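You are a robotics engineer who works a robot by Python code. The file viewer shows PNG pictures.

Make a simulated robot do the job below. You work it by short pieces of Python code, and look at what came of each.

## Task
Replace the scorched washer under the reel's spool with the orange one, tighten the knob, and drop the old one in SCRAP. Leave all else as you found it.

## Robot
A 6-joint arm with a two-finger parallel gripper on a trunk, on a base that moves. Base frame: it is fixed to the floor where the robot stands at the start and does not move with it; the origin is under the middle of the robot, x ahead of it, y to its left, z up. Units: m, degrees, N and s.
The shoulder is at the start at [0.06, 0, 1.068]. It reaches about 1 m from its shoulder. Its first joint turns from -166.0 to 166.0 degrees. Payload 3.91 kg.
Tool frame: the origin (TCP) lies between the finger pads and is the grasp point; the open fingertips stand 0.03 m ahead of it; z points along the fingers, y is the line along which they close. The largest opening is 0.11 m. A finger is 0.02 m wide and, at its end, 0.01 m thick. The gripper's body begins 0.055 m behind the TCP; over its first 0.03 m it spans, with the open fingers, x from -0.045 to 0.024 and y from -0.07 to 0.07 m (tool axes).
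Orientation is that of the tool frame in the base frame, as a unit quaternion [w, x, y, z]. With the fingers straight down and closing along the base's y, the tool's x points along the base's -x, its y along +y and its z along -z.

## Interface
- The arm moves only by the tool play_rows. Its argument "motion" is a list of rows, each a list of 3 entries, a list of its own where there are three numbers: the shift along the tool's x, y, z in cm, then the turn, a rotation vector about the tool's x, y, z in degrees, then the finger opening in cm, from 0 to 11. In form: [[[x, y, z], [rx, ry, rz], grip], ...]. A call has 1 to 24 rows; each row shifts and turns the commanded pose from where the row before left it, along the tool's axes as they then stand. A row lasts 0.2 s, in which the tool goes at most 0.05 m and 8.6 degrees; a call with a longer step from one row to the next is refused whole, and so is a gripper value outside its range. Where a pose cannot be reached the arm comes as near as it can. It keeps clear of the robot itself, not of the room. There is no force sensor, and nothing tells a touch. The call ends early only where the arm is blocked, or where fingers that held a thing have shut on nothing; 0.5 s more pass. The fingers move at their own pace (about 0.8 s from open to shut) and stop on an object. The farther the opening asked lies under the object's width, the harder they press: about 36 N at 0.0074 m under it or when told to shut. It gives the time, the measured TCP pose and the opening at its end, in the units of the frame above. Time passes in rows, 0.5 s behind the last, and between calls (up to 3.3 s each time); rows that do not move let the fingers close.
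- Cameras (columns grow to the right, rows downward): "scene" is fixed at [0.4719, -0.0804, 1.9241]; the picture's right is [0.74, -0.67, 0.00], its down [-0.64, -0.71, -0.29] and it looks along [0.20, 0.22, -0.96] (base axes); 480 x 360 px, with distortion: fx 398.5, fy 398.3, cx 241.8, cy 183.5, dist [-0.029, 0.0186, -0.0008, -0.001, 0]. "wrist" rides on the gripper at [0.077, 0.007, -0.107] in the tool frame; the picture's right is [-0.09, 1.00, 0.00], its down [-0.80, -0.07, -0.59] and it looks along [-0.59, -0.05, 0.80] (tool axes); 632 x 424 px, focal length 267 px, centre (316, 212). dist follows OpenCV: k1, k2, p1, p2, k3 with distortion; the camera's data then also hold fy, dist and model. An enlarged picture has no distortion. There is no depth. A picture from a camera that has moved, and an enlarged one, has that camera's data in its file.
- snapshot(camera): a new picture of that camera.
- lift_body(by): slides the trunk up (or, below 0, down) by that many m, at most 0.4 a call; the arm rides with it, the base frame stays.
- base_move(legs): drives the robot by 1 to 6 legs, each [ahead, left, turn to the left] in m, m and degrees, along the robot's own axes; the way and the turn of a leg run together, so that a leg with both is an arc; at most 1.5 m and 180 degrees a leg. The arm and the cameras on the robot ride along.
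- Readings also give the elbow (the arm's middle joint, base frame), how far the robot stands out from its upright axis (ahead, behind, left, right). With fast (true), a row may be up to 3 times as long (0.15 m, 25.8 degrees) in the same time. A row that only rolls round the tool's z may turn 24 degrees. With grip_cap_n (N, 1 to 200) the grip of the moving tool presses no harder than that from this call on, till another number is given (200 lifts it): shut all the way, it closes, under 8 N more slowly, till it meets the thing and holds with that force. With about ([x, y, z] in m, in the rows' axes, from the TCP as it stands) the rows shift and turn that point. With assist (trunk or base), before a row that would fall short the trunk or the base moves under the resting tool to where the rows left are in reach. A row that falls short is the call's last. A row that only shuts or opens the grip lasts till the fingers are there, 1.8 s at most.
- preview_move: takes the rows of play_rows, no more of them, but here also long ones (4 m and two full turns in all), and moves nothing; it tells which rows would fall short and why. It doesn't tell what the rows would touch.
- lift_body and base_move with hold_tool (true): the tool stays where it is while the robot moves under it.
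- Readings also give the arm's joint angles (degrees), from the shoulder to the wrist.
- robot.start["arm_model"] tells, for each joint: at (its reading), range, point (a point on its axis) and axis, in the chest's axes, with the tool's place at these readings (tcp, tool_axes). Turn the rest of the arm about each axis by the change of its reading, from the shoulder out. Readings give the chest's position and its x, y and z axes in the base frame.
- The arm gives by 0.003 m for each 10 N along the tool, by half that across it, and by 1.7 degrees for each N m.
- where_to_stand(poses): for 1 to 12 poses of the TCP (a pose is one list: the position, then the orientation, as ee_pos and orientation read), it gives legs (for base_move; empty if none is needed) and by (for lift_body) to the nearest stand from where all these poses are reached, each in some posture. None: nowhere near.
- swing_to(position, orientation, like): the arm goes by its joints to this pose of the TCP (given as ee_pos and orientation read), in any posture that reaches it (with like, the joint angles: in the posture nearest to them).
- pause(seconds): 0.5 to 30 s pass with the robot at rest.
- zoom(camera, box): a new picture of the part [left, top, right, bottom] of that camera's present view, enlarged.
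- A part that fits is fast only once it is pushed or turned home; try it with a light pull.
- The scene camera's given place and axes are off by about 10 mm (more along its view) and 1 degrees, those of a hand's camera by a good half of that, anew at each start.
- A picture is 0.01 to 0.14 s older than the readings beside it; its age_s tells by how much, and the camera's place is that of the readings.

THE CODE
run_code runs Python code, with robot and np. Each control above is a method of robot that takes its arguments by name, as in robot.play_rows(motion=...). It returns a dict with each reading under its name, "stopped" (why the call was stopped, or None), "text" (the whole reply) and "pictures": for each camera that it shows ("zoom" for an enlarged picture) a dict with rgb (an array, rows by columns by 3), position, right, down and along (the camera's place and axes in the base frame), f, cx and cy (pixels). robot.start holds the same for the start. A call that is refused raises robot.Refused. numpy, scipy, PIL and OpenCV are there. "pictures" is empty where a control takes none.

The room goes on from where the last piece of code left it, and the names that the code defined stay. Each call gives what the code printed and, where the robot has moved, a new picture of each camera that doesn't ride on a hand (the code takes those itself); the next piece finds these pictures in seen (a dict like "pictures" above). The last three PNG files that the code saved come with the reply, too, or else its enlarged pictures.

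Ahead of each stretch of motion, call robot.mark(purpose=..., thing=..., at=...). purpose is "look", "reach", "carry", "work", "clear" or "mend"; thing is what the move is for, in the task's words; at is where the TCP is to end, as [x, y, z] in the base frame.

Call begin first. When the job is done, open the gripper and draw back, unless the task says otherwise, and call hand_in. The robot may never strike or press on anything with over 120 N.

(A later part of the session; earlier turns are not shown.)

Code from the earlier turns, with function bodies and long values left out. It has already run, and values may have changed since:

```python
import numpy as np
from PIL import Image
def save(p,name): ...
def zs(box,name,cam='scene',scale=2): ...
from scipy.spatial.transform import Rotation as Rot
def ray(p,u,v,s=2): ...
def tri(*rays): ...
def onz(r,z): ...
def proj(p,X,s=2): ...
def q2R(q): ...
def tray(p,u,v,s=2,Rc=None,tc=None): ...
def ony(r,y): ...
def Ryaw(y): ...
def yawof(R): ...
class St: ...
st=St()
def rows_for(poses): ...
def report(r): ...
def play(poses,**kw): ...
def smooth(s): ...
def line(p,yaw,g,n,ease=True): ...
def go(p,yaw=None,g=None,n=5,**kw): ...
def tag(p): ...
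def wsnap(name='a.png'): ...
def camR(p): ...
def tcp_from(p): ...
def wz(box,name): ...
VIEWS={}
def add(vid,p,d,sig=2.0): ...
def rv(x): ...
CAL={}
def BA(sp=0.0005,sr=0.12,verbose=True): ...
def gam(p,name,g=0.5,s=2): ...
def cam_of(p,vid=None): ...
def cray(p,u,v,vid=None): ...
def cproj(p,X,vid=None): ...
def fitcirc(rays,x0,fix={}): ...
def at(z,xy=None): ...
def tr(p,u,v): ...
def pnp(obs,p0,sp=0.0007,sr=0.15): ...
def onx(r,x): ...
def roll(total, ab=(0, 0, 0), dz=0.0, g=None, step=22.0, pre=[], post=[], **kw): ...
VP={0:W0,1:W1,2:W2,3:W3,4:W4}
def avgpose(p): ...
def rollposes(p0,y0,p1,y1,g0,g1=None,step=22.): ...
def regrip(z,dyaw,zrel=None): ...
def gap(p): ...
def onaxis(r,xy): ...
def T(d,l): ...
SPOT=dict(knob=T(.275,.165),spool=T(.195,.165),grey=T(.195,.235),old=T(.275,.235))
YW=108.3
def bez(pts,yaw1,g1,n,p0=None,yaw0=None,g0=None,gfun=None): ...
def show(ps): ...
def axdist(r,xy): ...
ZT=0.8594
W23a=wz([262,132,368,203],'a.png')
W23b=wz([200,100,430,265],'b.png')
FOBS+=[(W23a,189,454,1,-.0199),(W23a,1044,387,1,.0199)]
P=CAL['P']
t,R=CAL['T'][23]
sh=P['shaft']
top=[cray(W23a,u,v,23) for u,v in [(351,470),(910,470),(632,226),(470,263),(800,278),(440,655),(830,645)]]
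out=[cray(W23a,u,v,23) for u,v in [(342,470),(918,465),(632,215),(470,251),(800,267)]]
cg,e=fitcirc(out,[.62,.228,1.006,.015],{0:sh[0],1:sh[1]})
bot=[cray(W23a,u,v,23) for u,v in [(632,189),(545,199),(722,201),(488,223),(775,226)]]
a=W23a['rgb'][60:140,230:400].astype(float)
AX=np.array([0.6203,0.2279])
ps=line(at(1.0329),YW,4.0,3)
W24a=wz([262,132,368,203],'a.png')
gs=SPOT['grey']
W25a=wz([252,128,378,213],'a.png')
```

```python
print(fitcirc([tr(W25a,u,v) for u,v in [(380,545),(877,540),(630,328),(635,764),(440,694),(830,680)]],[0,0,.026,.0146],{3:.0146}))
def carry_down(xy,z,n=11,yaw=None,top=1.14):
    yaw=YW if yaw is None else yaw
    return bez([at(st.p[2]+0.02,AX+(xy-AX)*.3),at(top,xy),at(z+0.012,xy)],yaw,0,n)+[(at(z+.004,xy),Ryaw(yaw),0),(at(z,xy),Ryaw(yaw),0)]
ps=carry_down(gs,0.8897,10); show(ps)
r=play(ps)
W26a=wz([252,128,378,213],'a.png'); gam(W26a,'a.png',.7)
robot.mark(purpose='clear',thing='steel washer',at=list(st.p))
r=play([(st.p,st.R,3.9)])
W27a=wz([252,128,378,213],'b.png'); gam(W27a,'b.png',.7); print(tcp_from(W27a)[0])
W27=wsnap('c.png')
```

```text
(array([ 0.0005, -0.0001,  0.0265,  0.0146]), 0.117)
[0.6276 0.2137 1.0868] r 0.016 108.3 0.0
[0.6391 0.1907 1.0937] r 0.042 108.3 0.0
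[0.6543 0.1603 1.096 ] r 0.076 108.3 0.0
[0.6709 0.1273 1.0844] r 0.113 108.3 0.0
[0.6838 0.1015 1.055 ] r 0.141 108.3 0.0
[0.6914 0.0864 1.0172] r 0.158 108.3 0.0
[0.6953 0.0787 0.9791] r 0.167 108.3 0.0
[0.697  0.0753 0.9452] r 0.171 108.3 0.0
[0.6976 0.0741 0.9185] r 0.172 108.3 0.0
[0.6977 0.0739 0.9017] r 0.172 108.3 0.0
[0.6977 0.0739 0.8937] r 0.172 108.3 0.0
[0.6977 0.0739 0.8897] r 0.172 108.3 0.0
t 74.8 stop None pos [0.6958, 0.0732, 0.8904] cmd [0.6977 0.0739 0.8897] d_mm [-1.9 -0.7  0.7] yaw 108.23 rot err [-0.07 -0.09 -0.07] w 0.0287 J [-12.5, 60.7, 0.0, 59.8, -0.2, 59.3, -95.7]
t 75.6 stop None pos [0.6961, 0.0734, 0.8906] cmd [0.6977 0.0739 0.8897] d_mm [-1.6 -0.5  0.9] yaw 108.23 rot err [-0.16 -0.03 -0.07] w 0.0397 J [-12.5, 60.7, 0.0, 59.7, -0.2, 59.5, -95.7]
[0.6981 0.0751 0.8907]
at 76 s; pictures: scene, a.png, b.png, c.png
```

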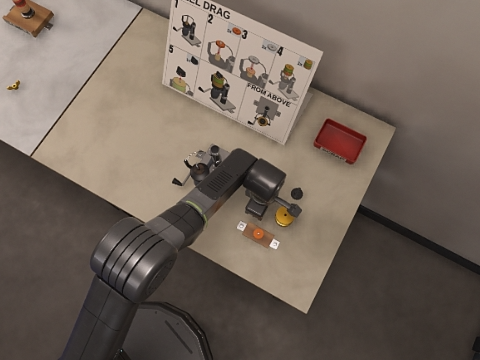

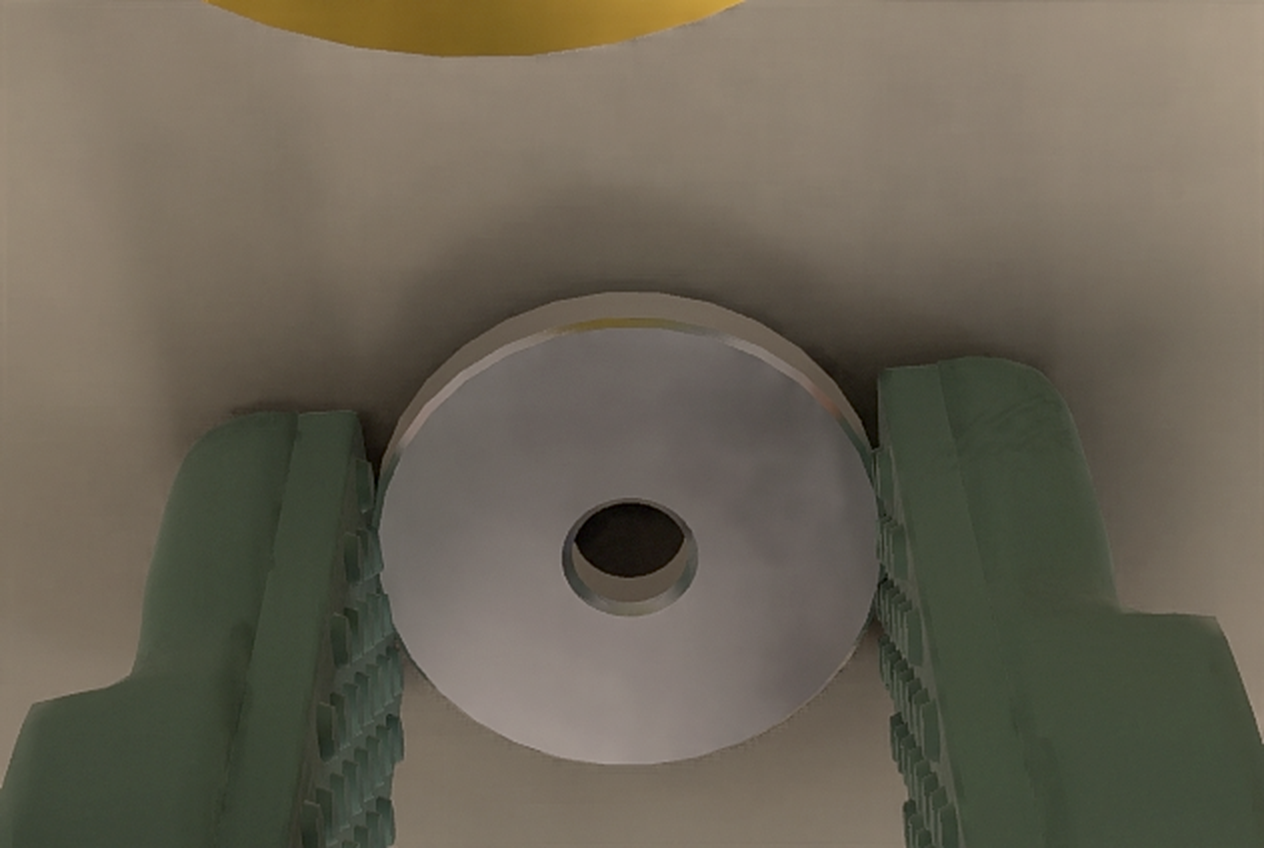

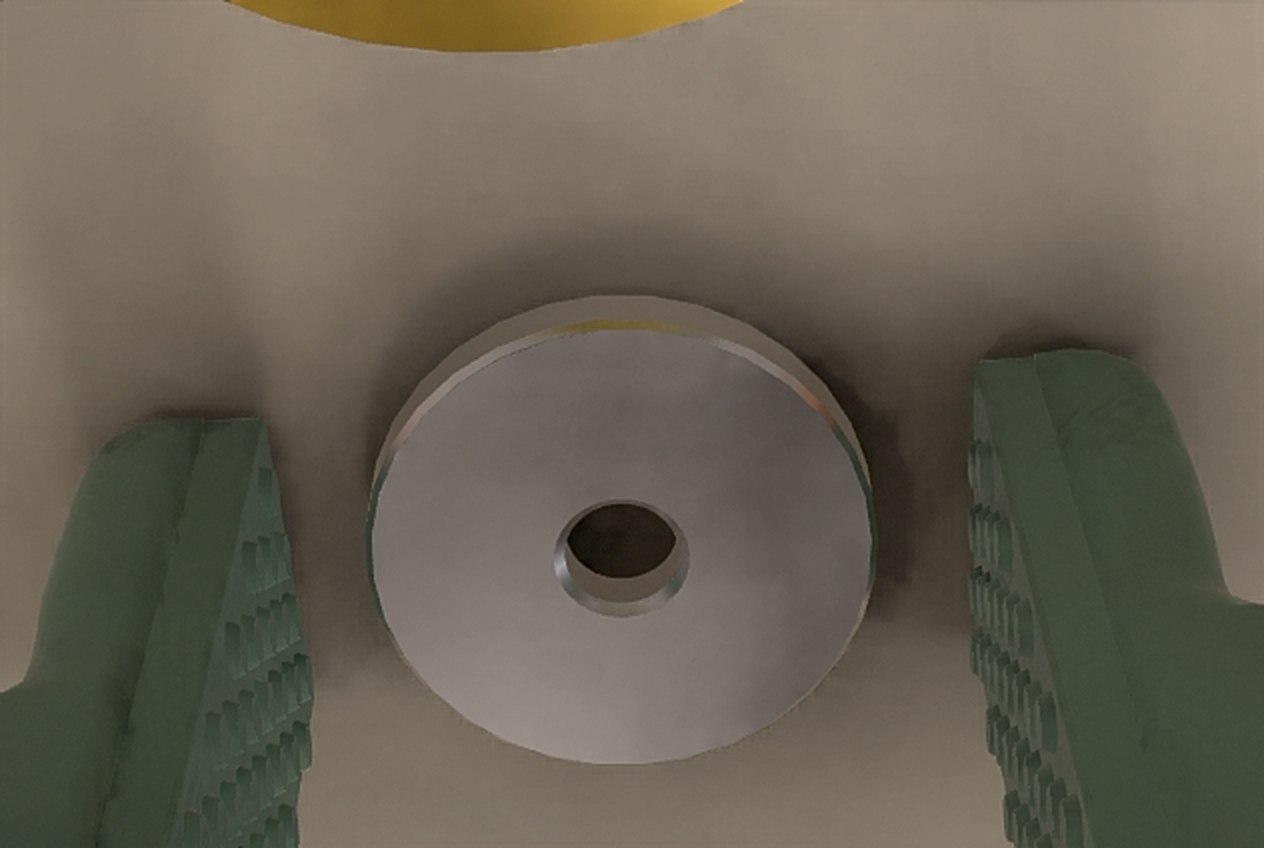

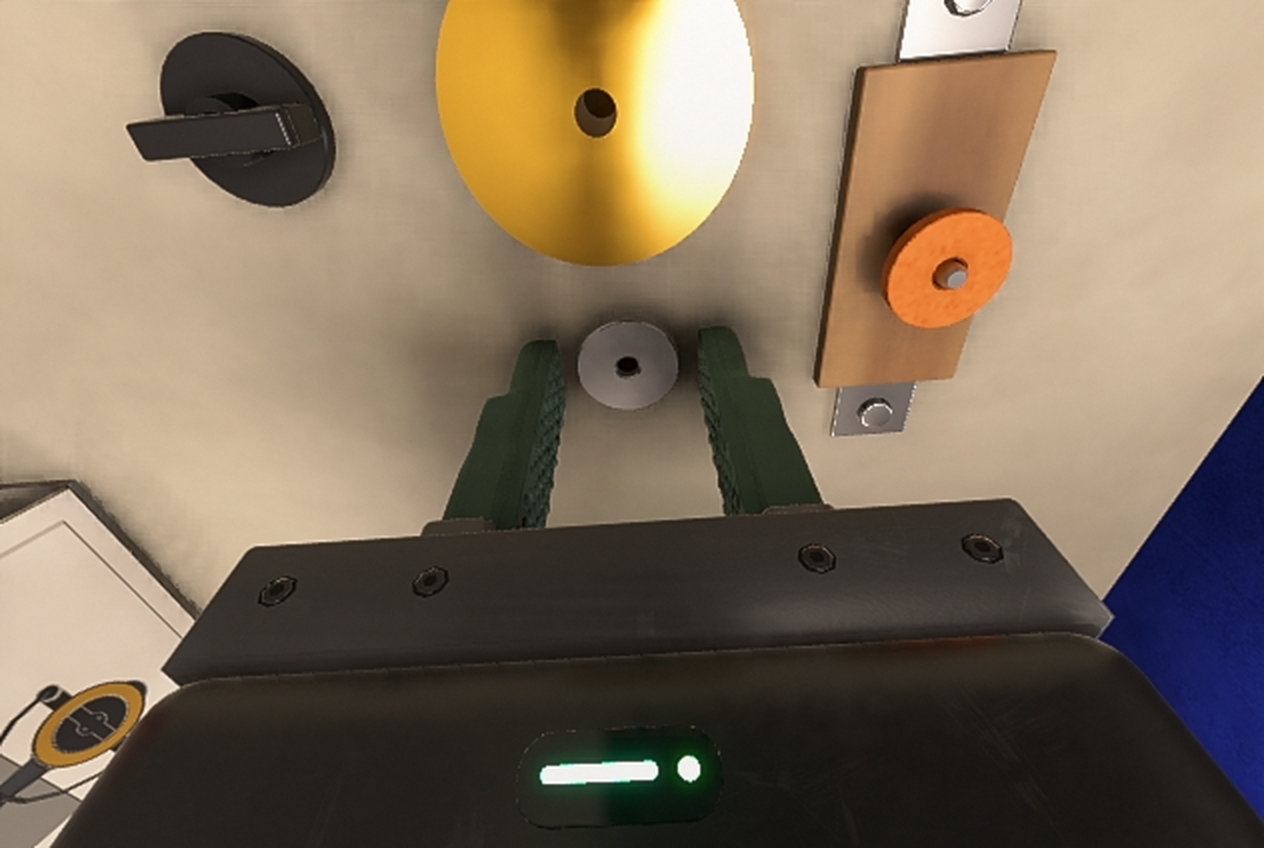

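```python
W27b=wz([390,80,560,225],'d.png')
def to_reel(g,n=10,zend=1.075,yaw=None):
    yaw=YW if yaw is None else yaw
    return bez([at(1.15,st.p[:2]),at(1.16),at(zend)],yaw,g,n)
ps=to_reel(3.7,10)+[(at(z),Ryaw(YW),3.7) for z in (1.057,1.042,1.033,1.0288)]
show(ps)
robot.mark(purpose='reach',thing='scorched washer',at=list(at(1.0288)))
r=play(ps)
W28a=wz([252,128,378,213],'a.png'); gam(W28a,'a.png',.6); print(tcp_from(W28a)[0])
```

```text
[0.6975 0.0742 0.9091] r 0.172 108.3 3.9
[0.6966 0.076  0.9398] r 0.170 108.3 3.8
[0.6941 0.081  0.9787] r 0.164 108.3 3.8
[0.6888 0.0915 1.0221] r 0.153 108.3 3.8
[0.6797 0.1097 1.0653] r 0.132 108.3 3.8
[0.6658 0.1374 1.1014] r 0.101 108.3 3.7
[0.6479 0.173  1.1213] r 0.061 108.3 3.7
[0.6307 0.2072 1.1167] r 0.023 108.3 3.7
[0.6218 0.2249 1.094 ] r 0.003 108.3 3.7
[0.6203 0.2279 1.075 ] r 0.000 108.3 3.7
[0.6203 0.2279 1.057 ] r 0.000 108.3 3.7
[0.6203 0.2279 1.042 ] r 0.000 108.3 3.7
[0.6203 0.2279 1.033 ] r 0.000 108.3 3.7
[0.6203 0.2279 1.0288] r 0.000 108.3 3.7
t 78.7 stop None pos [0.619, 0.2286, 1.0298] cmd [0.6203 0.2279 1.0288] d_mm [-1.3  0.7  1. ] yaw 108.39 rot err [0.   0.   0.09] w 0.0365 J [-28.4, 46.2, 0.0, 63.1, 0.1, 70.7, -79.9]
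[0.6196 0.229  1.0301]
at 79 s; pictures: scene, d.png, a.png
```

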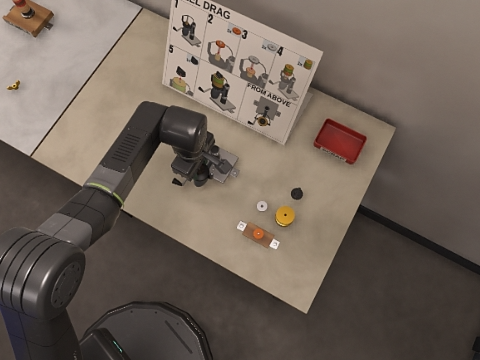

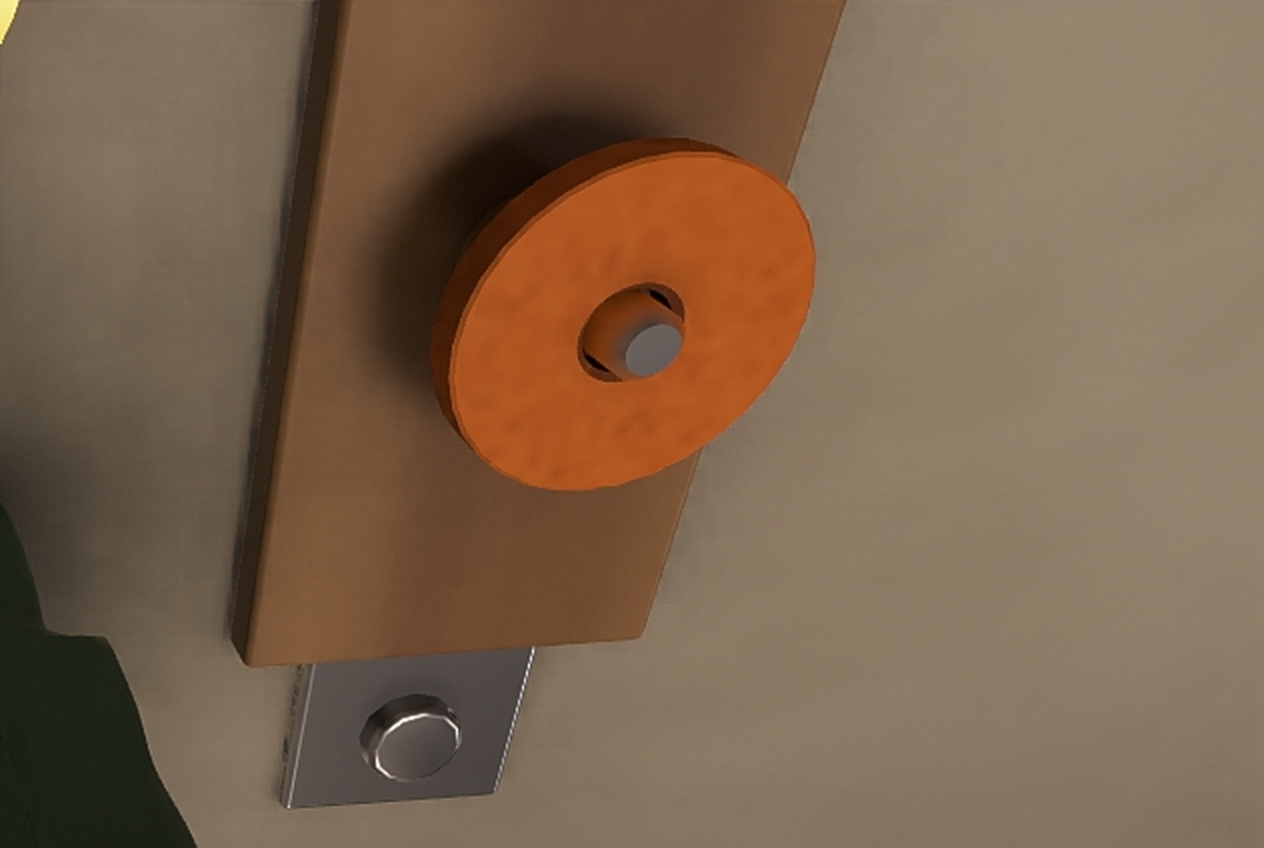

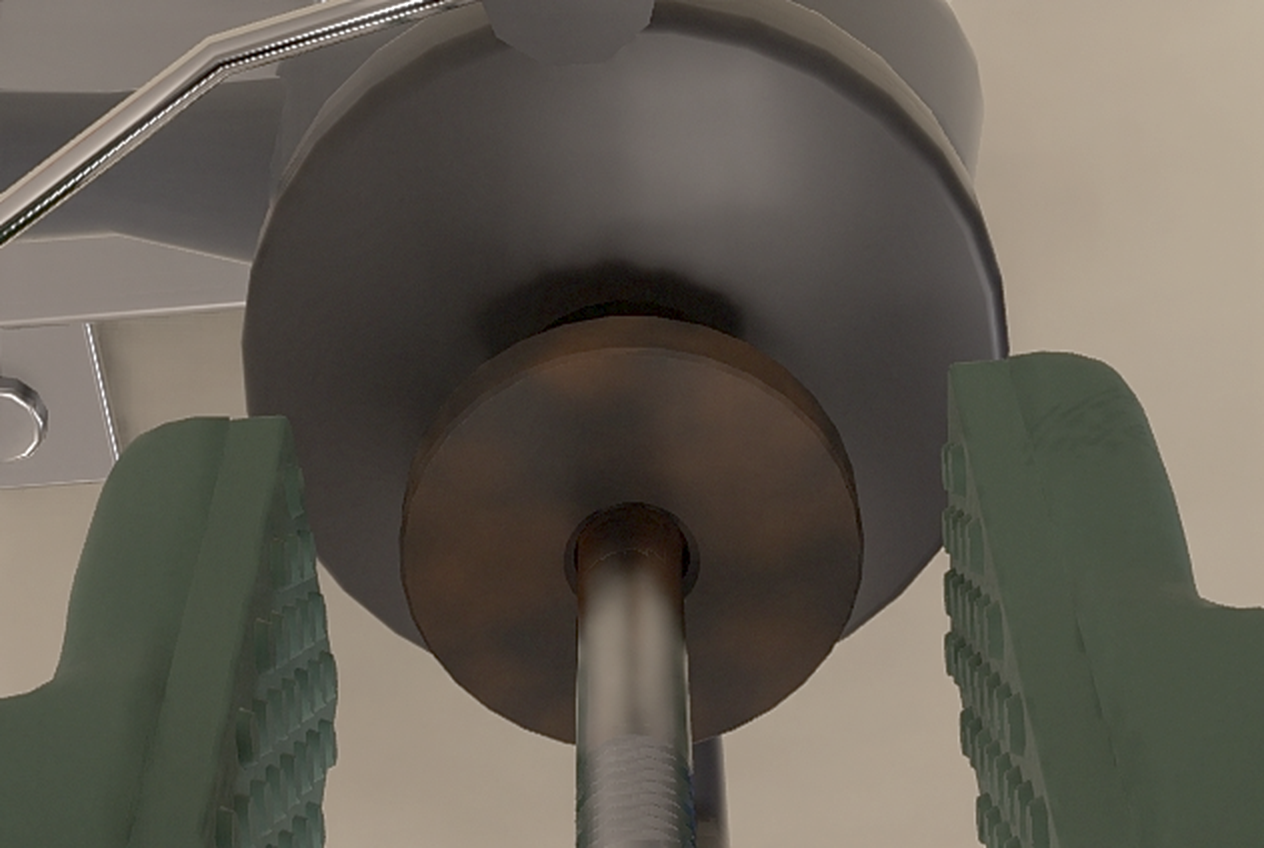

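```python
W28b=wz([200,100,430,265],'d.png')
os_=SPOT['old']
r=play([(st.p,st.R,0.0)])
if 0.023<r['width']<0.028:
    robot.mark(purpose='carry',thing='scorched washer',at=list(at(0.8897,os_)))
    r=go(at(1.081,AX+[0.0003,0]),n=7)
W29a=wz([252,128,378,213],'a.png'); gam(W29a,'a.png',.6)
W29b=wz([200,100,430,265],'b.png'); print(tcp_from(W29a)[0])
```

```text
t 79.9 stop None pos [0.6192, 0.2284, 1.03] cmd [0.6203 0.2279 1.0288] d_mm [-1.1  0.5  1.2] yaw 108.39 rot err [ 0.09 -0.07  0.09] w 0.0258 J [-28.4, 46.2, 0.0, 63.1, 0.1, 70.6, -80.0]
t 81.7 stop None pos [0.6198, 0.2292, 1.0813] cmd [0.6206 0.2279 1.081 ] d_mm [-0.8  1.3  0.3] yaw 108.39 rot err [0.   0.   0.09] w 0.0258 J [-28.4, 43.3, 0.0, 59.4, 0.1, 77.3, -80.0]
[0.6205 0.2293 1.081 ]
at 82 s; pictures: scene, d.png, a.png, b.png
```

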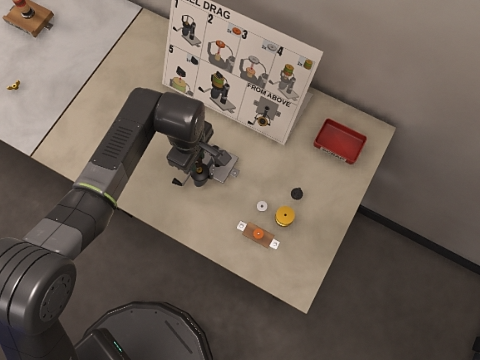

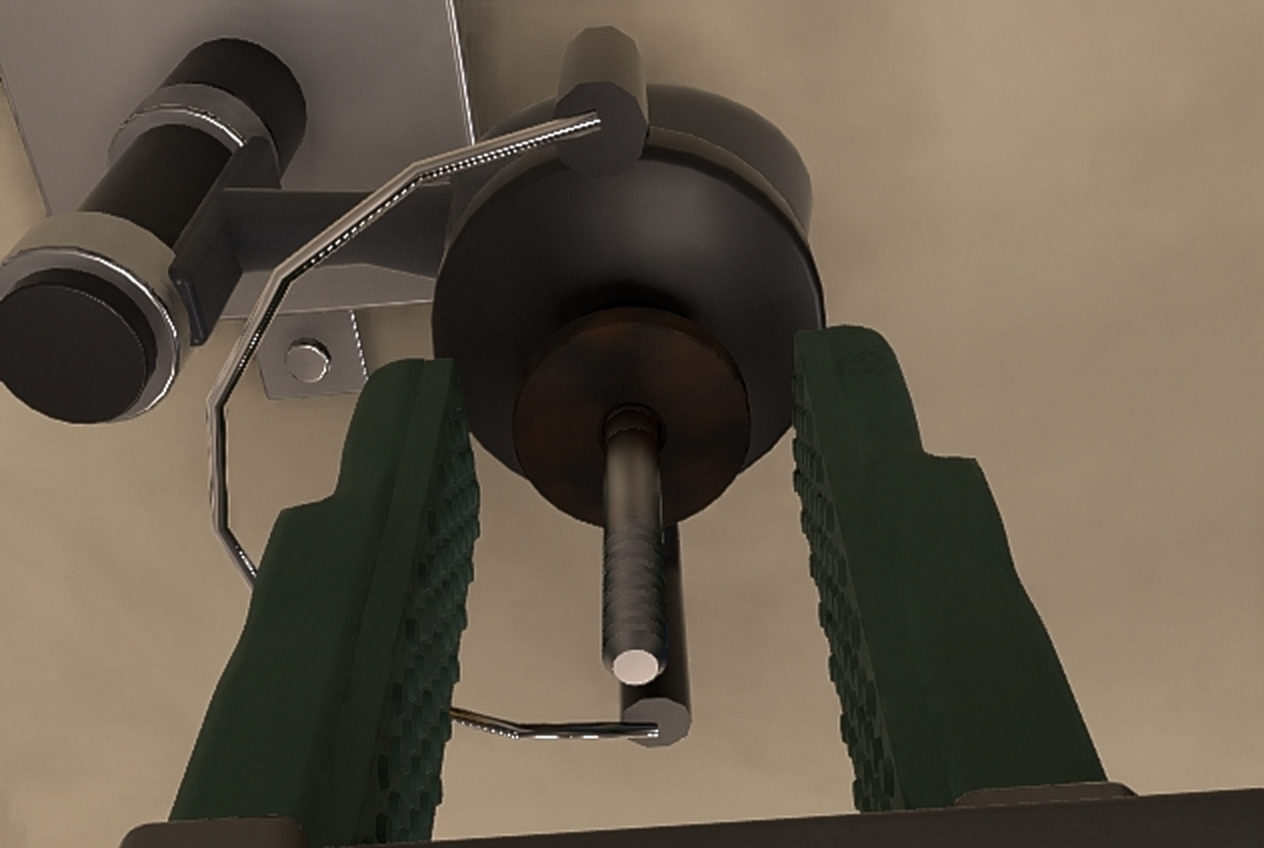

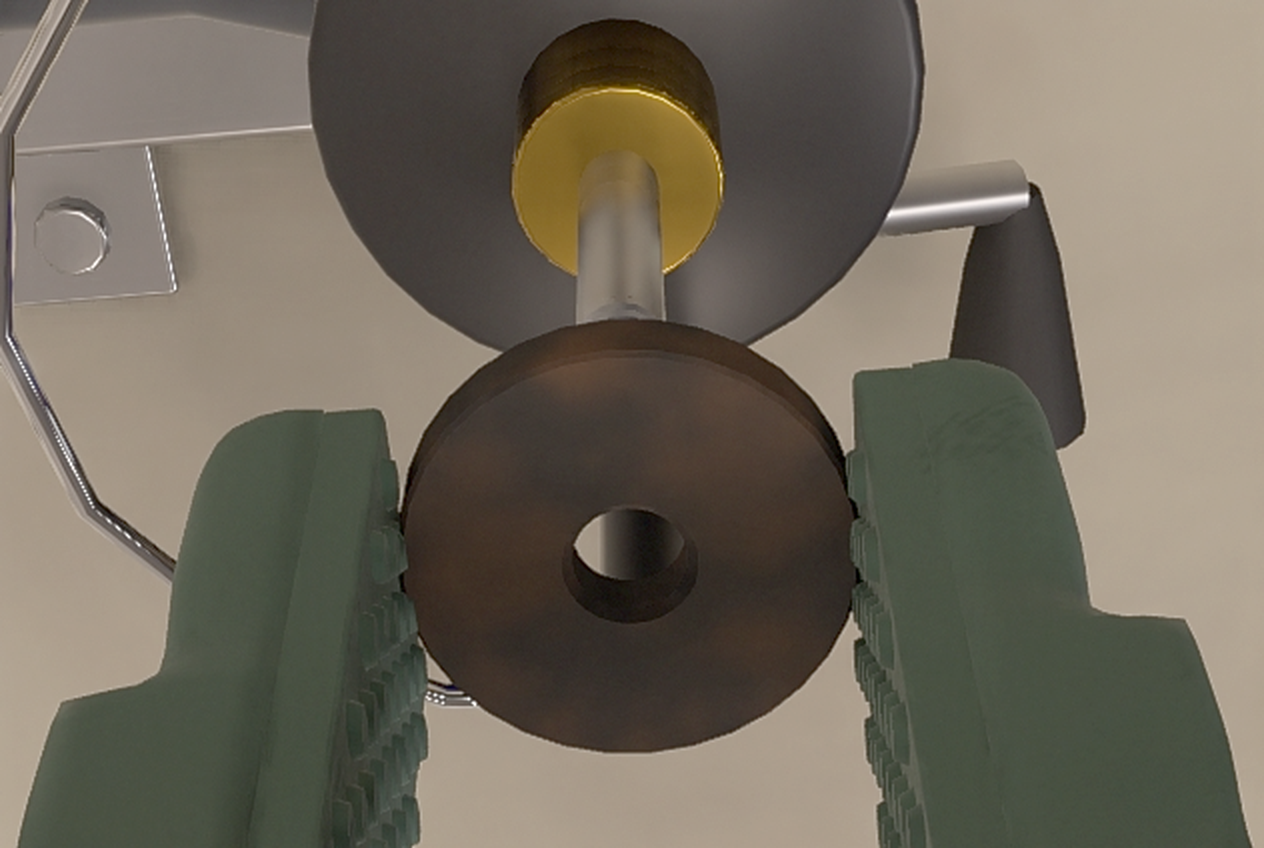

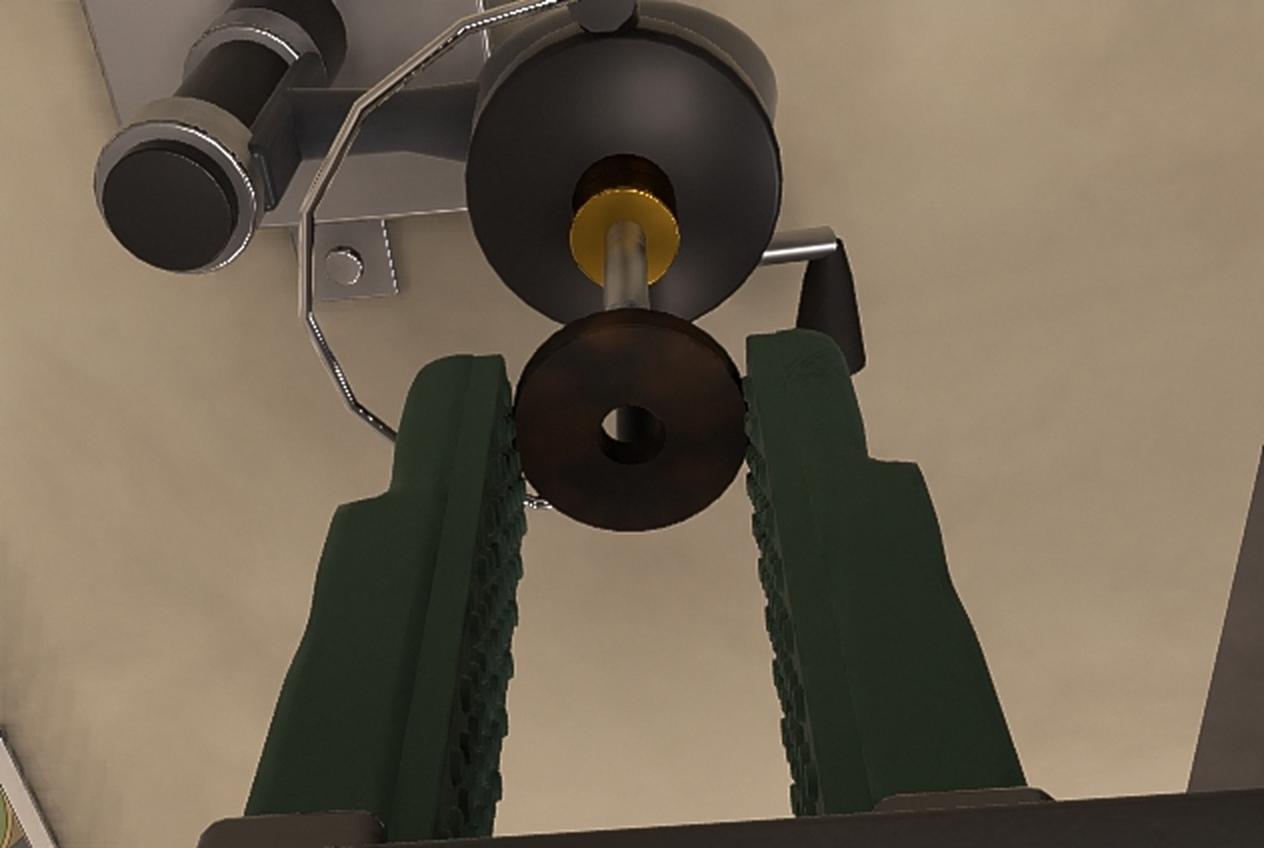

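```python
add(27,W27b,dict(sbolt1=(415,745),peg=(654,350),sb1=(641,637),sb2=(248,667),stab1=(497,794),stab2=(289,808),orange=(631,332)),3); VP[27]=W27b; VIEWS[27]=avgpose(W27b)
add(27,W27,dict(sb3=(1056,51),sb4=(863,67)),1.2)
add(29,W29b,dict(b7=(462,22),b6=(360,106),b5=(307,214),b4=(307,317),b3=(354,407),lbolt=(343,266),post=(166,211)),2); VP[29]=W29b; VIEWS[29]=avgpose(W29b)
add(28,W28b,dict(b8=(599,120),b7=(416,172),b6=(278,276),b5=(214,404),b4=(221,530),b1=(516,731),b0=(658,730),armL=(656,722),armR=(601,128),shaft=(636,667),lbolt=(306,362)),2); VP[28]=W28b; VIEWS[28]=avgpose(W28b)
BA(sp=0.0006,sr=0.12,verbose=False); P=CAL['P']; print(P['shaft'],P['orange'],P['peg'])
for kk in (27,28,29):
    p=VP[kk];t,R=CAL['T'][kk]; print(kk,t,((t-p['cp'])*1000).round(2),Rot.from_matrix(R@p['cR'].T).as_rotvec(degrees=True).round(2),R.T@(P['shaft']-t))
ps=carry_down(os_,0.8897,10); ps.append((ps[-1][0],ps[-1][1],3.7))
r=play(ps)
W30a=wz([252,128,378,213],'a.png'); gam(W30a,'a.png',.6)
OR=P['orange'][:2]+np.array([0.0003,0])
robot.mark(purpose='reach',thing='orange washer',at=list(at(0.906,OR)))
ps=bez([at(0.985,os_),at(0.99,OR),at(0.922,OR)],YW,3.7,8)+[(at(0.911,OR),Ryaw(YW),3.7),(at(0.9055,OR),Ryaw(YW),3.7)]; show(ps)
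r=play(ps)
W31a=wz([252,128,378,213],'b.png'); gam(W31a,'b.png',.8); print(tcp_from(W31a)[0])
```

```text
cost 68.78078811359502 n 581 tc [ 0.0792  0.0051 -0.1083] sd [0.0003 0.0002 0.0006] rot [-0.7658  0.0299 -0.4282] sd [0.0482 0.0642 0.0791] fing [-0.3659  0.703   0.0473] scene [ 0.0089 -0.0031  0.0116] [ 0.0101  0.1735 -0.4143]
view 0 [-0.18  0.04  0.12] [ 0.07 -0.03  0.09]
view 1 [0.24 0.   0.29] [ 0.02  0.01 -0.02]
view 2 [-0.96  0.93 -0.35] [-0.03  0.04  0.03]
view 3 [ 0.17 -1.17  0.39] [ 0.01 -0.02  0.07]
view 4 [-0.58  0.12 -0.07] [ 0.07  0.01 -0.03]
view 16 [-0.16  0.13  0.42] [ 0.01  0.06 -0.  ]
view 18 [0.22 0.1  0.15] [-0.01 -0.01 -0.  ]
view 19 [0.35 0.23 0.36] [ 0.05 -0.02  0.03]
view 20 [0.48 0.29 0.02] [-0.01 -0.08  0.02]
view 23 [ 0.38  0.11 -0.41] [0.01 0.   0.05]
view 27 [ 0.03 -0.27 -0.23] [-0.02 -0.01 -0.05]
view 29 [-0.41 -0.51 -0.41] [-0.01  0.04 -0.09]
view 28 [ 0.4   0.02 -0.3 ] [-0.03  0.01 -0.03]
[0.62   0.2281 1.0445] [0.6353 0.0226 0.8821] [0.6352 0.0227 0.8855]
27 [0.6971 0.074  0.8904] [-0.52  0.06  0.72] [-0.11  0.01 -0.15] [-0.1702  0.0254 -0.1544]
28 [0.6197 0.2288 1.0296] [-0.62  0.92  0.84] [ 0.02  0.1  -0.04] [ 0.0007 -0.     -0.0149]
29 [0.6197 0.2287 1.0807] [-0.87  0.83 -0.27] [ 0.    0.13 -0.1 ] [ 0.0007 -0.0001  0.0362]
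t 84.7 stop None pos [0.7723, 0.0998, 0.8902] cmd [0.7736 0.099  0.8897] d_mm [-1.3  0.8  0.5] yaw 108.39 rot err [-0.03  0.16  0.09] w 0.0366 J [-13.1, 70.5, 0.0, 38.0, 0.0, 71.5, -95.2]
[0.7722 0.0982 0.9057] r 0.200 108.3 3.7
[0.7634 0.0934 0.9298] r 0.196 108.3 3.7
[0.7425 0.0818 0.9525] r 0.191 108.3 3.7
[0.7128 0.0653 0.9656] r 0.187 108.3 3.7
[0.681  0.0477 0.9671] r 0.190 108.3 3.7
[0.6536 0.0326 0.9568] r 0.198 108.3 3.7
[0.6383 0.0241 0.9376] r 0.205 108.3 3.7
[0.6356 0.0226 0.922 ] r 0.206 108.3 3.7
[0.6356 0.0226 0.911 ] r 0.206 108.3 3.7
[0.6356 0.0226 0.9055] r 0.206 108.3 3.7
t 87.7 stop None pos [0.6342, 0.0226, 0.9064] cmd [0.6356 0.0226 0.9055] d_mm [-1.4  0.   0.9] yaw 108.39 rot err [-0.03  0.16  0.09] w 0.0366 J [-8.8, 52.7, 0.0, 74.2, 0.0, 53.2, -99.5]
[0.6343 0.0223 0.9077]
at 88 s; pictures: scene, a.png, b.png
```

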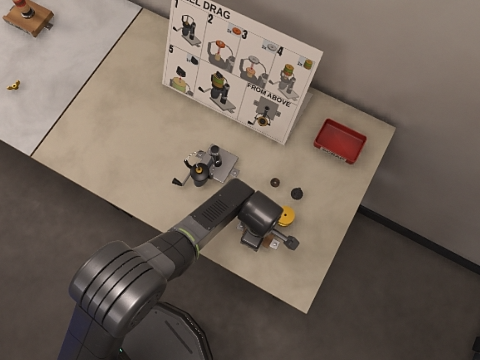

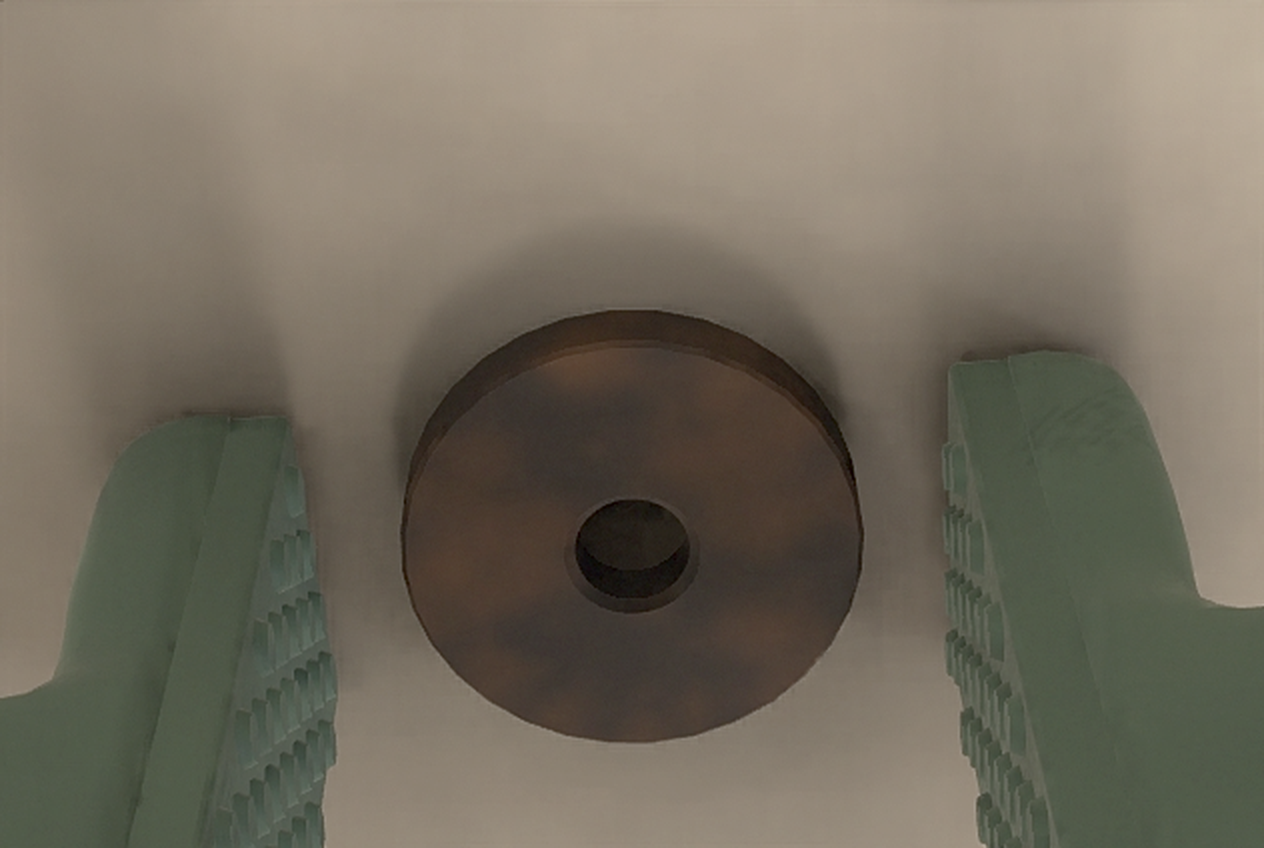

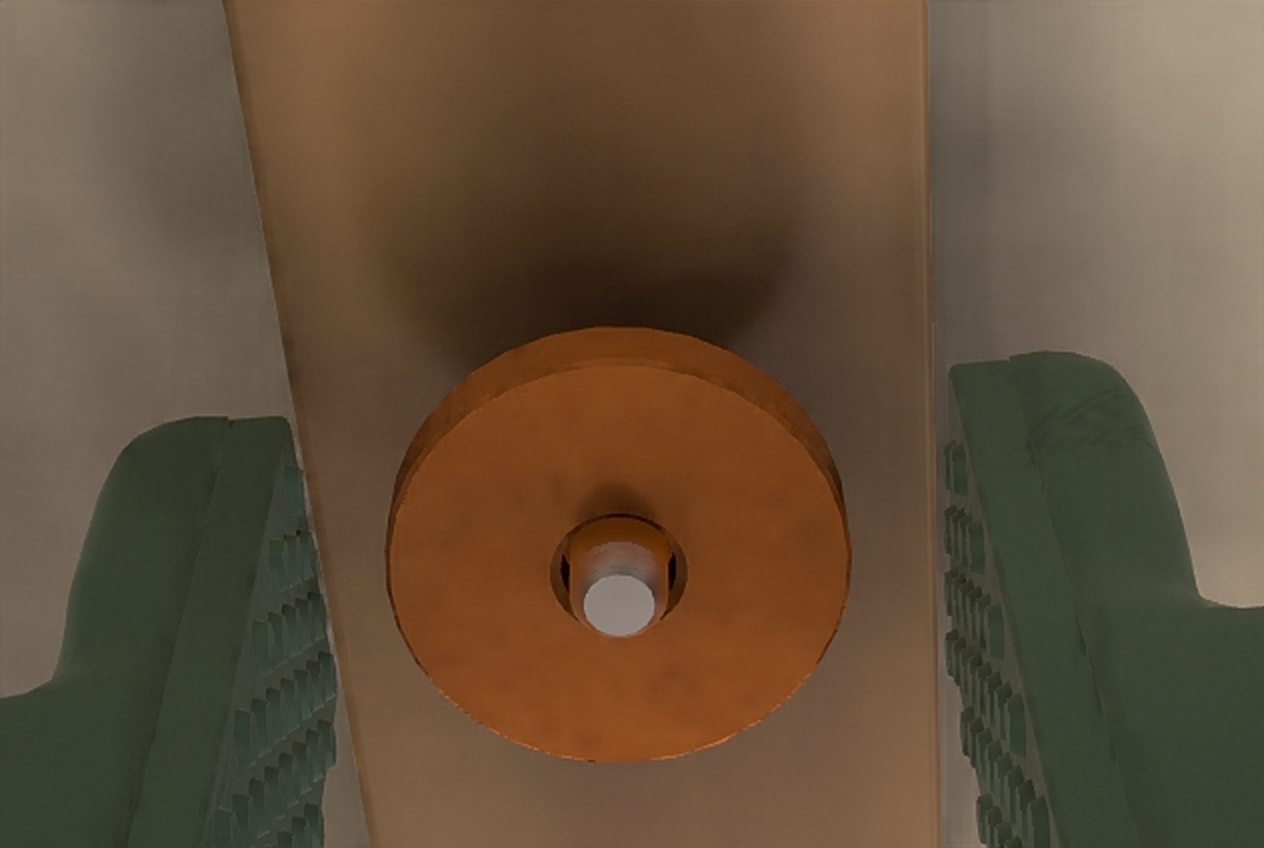

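```python
r=play([(st.p,st.R,0.0)])
if 0.023<r['width']<0.028:
    robot.mark(purpose='carry',thing='orange washer',at=list(at(1.028)))
    AXc=np.array([0.6206,0.2277])
    ps=[(at(0.911,OR),Ryaw(YW),0),(at(0.924,OR),Ryaw(YW),0)]+bez([at(1.14,OR),at(1.16,AXc),at(1.084,AXc)],YW,0,10,p0=at(0.924,OR))+[(at(1.0765,AXc),Ryaw(YW),0)]
    show(ps); r=play(ps)
W32a=wz([252,128,378,213],'a.png'); gam(W32a,'a.png',.7)
W32b=wz([200,100,430,265],'b.png'); print(tcp_from(W32a)[0])
```

```text
t 88.9 stop None pos [0.6342, 0.0224, 0.9067] cmd [0.6356 0.0226 0.9055] d_mm [-1.4 -0.2  1.2] yaw 108.39 rot err [0.04 0.25 0.09] w 0.0256 J [-8.8, 52.7, 0.0, 74.2, 0.0, 53.3, -99.5]
[0.6356 0.0226 0.911 ] r 0.206 108.3 0.0
[0.6356 0.0226 0.924 ] r 0.206 108.3 0.0
[0.6355 0.0231 0.9428] r 0.205 108.3 0.0
[0.6353 0.0264 0.9725] r 0.202 108.3 0.0
[0.6346 0.0355 1.0096] r 0.193 108.3 0.0
[0.6333 0.0537 1.0492] r 0.175 108.3 0.0
[0.6312 0.0827 1.0853] r 0.146 108.3 0.0
[0.6284 0.1208 1.1115] r 0.107 108.3 0.0
[0.6254 0.1624 1.1237] r 0.066 108.3 0.0
[0.6226 0.2    1.12  ] r 0.028 108.3 0.0
[0.6209 0.2231 1.102 ] r 0.005 108.3 0.0
[0.6206 0.2277 1.084 ] r 0.000 108.3 0.0
[0.6206 0.2277 1.0765] r 0.000 108.3 0.0
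t 92.6 stop None pos [0.6195, 0.2285, 1.0769] cmd [0.6206 0.2277 1.0765] d_mm [-1.1  0.8  0.4] yaw 108.23 rot err [ 0.    0.   -0.07] w 0.0255 J [-28.3, 43.5, 0.0, 59.9, 0.0, 76.6, -80.0]
[0.6202 0.2286 1.0769]
at 93 s; pictures: scene, a.png, b.png
```

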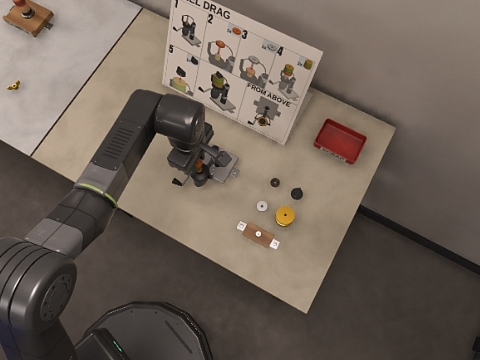

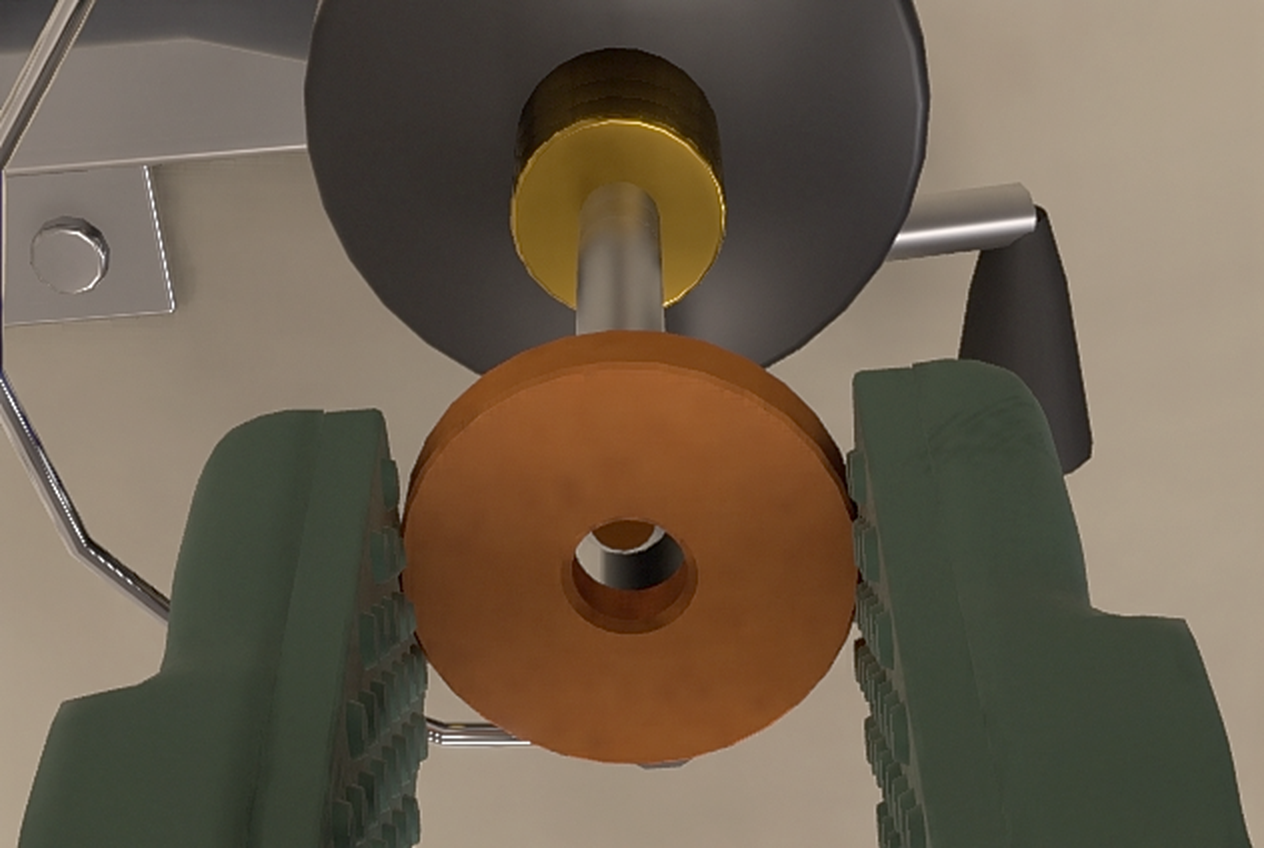

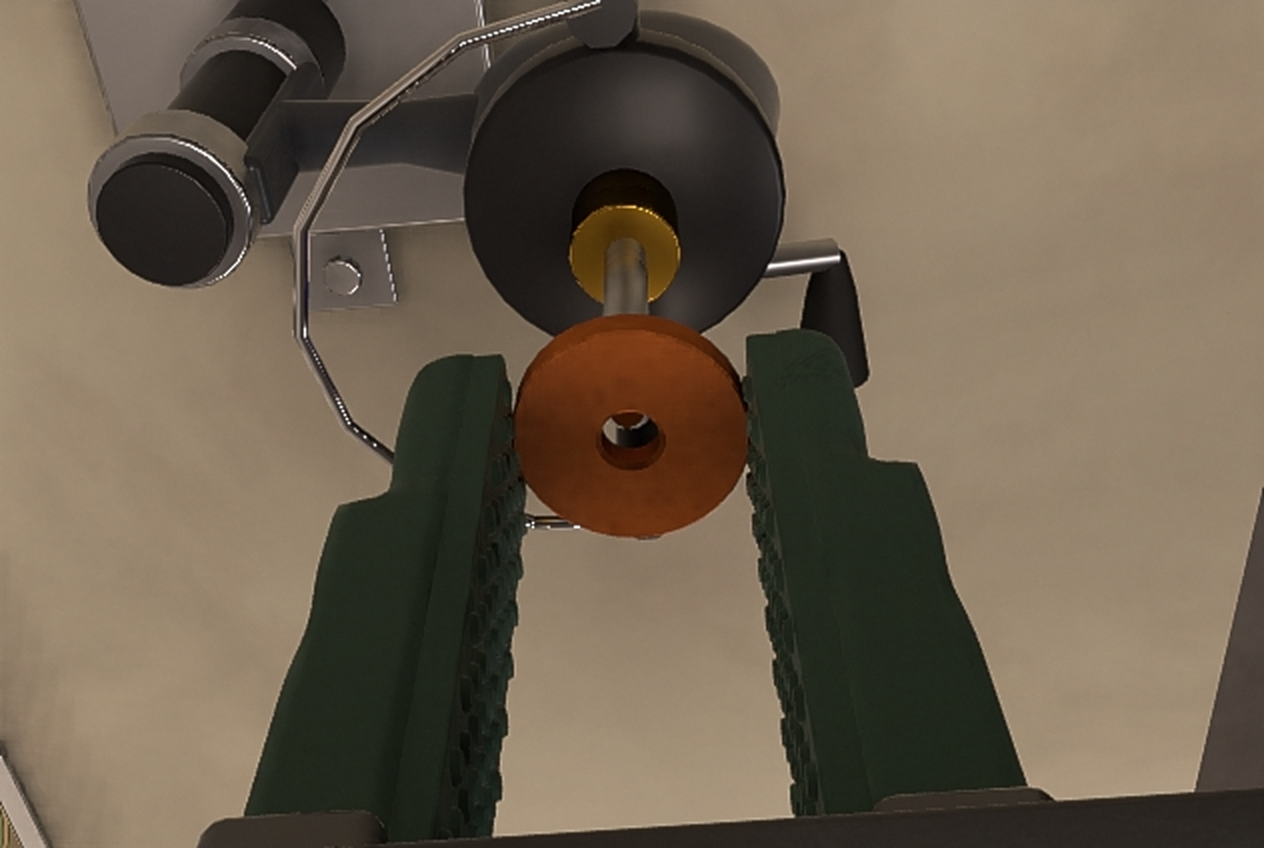

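```python
def loc(p,d,s=2):
    t,R=pnp([(p,k,u,v,s) for k,(u,v) in d.items()],p); x=R.T@(CAL['P']['shaft']-t); print('shaft in tool',x); return x
x=loc(W32b,dict(b7=(459,43),b6=(355,126),b5=(302,234),b4=(302,337),b3=(350,427),b1=(531,523),lbolt=(341,277),post=(161,225)))
print('orange',fitcirc([tr(W32a,u,v) for u,v in [(630,361),(630,763),(402,575),(860,560),(530,746),(760,729),(480,409),(780,403)]],[0,0,.025,.01355],{3:.01355}))
print('orange on peg',fitcirc([tr(W31a,u,v) for u,v in [(620,358),(620,763),(386,570),(852,560)]],[0,0,.025,.01355],{3:.01355}))
print('old on shaft',fitcirc([tr(W28a,u,v) for u,v in [(630,346),(575,744),(400,555),(864,550)]],[0,0,.025,.01355],{3:.01355}))
print('old on shaft',fitcirc([tr(W28a,u,v) for u,v in [(630,346),(575,744),(400,555),(864,550)]],[0,0,.025,.01355],{2:.0266}))
print('orange z fixed',fitcirc([tr(W32a,u,v) for u,v in [(630,361),(630,763),(402,575),(860,560)]],[0,0,.025,.01355],{2:.0251}))
```

```text
pnp [0.6197 0.2274 1.077 ] vs cmd mm [-0.88 -0.27  0.48] [ 0.03  0.05 -0.09] cost 4.2
shaft in tool [-0.0006 -0.0005  0.0324]
orange (array([-0.0002, -0.    ,  0.0263,  0.0135]), 0.127)
orange on peg (array([ 0.0003, -0.0007,  0.0257,  0.0135]), 0.018)
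old on shaft (array([0.0004, 0.0001, 0.0268, 0.0135]), 0.008)
old on shaft (array([0.0005, 0.0001, 0.0266, 0.0135]), 0.008)
orange z fixed (array([0.0005, 0.    , 0.0251, 0.0133]), 0.083)
at 93 s; pictures: none, as the robot has not moved
```

```python
xy=(st.p+st.R@np.array([-0.0005,-0.0003,0]))[:2]; print(xy)
r=play([(at(z,xy),Ryaw(YW),0) for z in (1.0745,1.072,1.069,1.064)])
W33a=wz([252,128,378,213],'a.png'); gam(W33a,'a.png',.7)
```

```text
[0.6207 0.2283]
t 93.9 stop None pos [0.6198, 0.2282, 1.0654] cmd [0.6207 0.2283 1.064 ] d_mm [-0.9 -0.1  1.4] yaw 108.23 rot err [-0.03  0.16 -0.07] w 0.0255 J [-28.4, 44.2, 0.0, 60.6, 0.0, 75.2, -80.0]
at 94 s; pictures: scene, a.png
```

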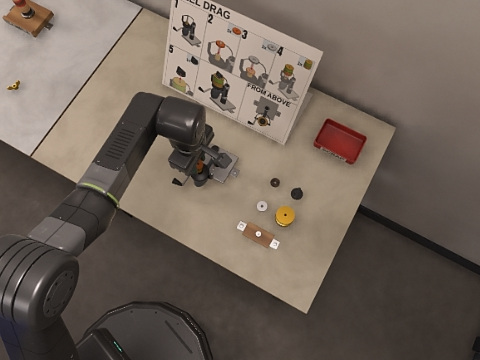

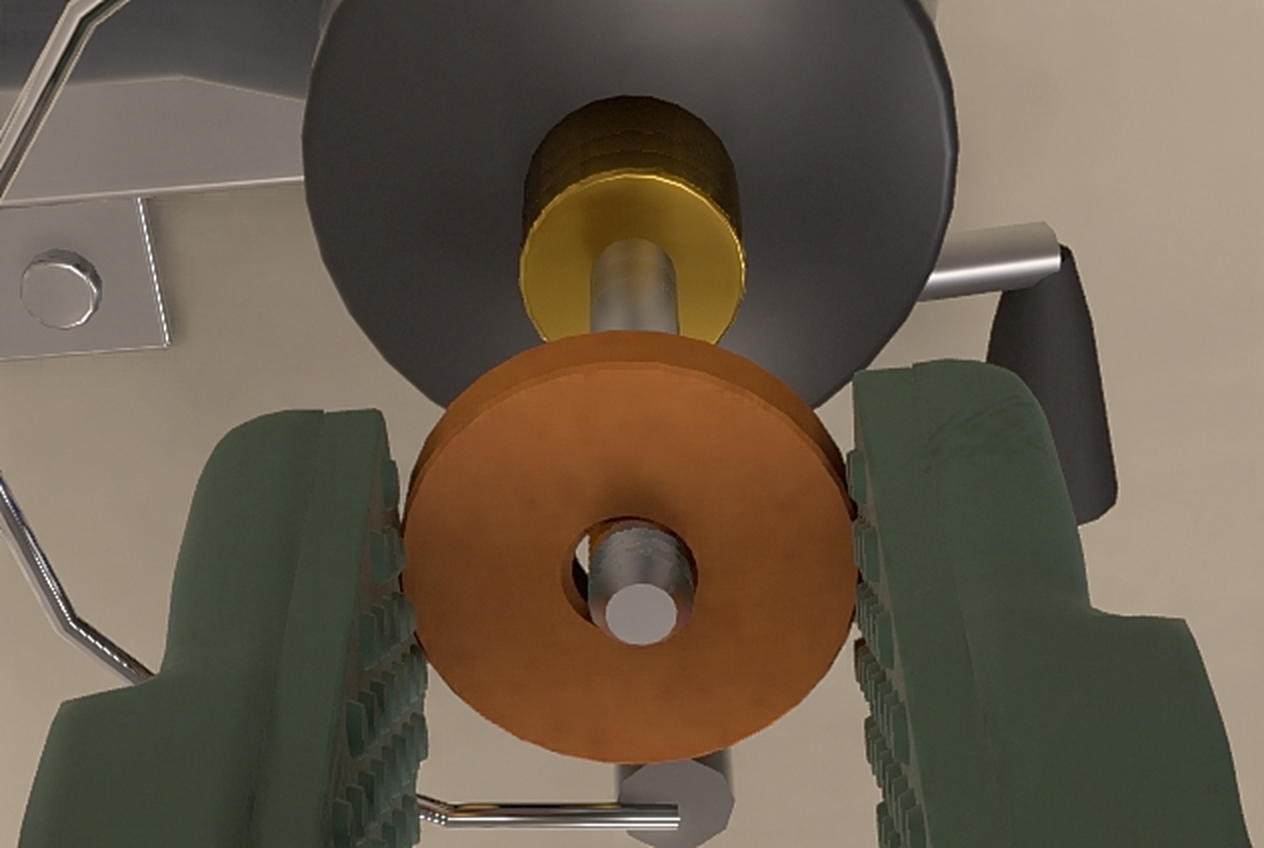

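```python
xy=(st.p+st.R@np.array([0.0,0.0005,0]))[:2]; print(xy)
ps=[(at(z,xy),Ryaw(YW),0) for z in (1.059,1.050,1.040,1.033,1.0295,1.0279)]; ps.append((ps[-1][0],ps[-1][1],3.9))
r=play(ps)
W34a=wz([252,128,378,213],'a.png'); gam(W34a,'a.png',.7)
W34b=wz([200,100,430,265],'b.png')
```

```text
[0.6203 0.2281]
t 95.8 stop None pos [0.62, 0.228, 1.0288] cmd [0.6203 0.2281 1.0279] d_mm [-0.3 -0.1  0.9] yaw 108.39 rot err [-0.12  0.23  0.09] w 0.0387 J [-28.3, 46.3, 0.0, 63.0, 0.0, 70.7, -80.0]
at 96 s; pictures: scene, a.png, b.png
```

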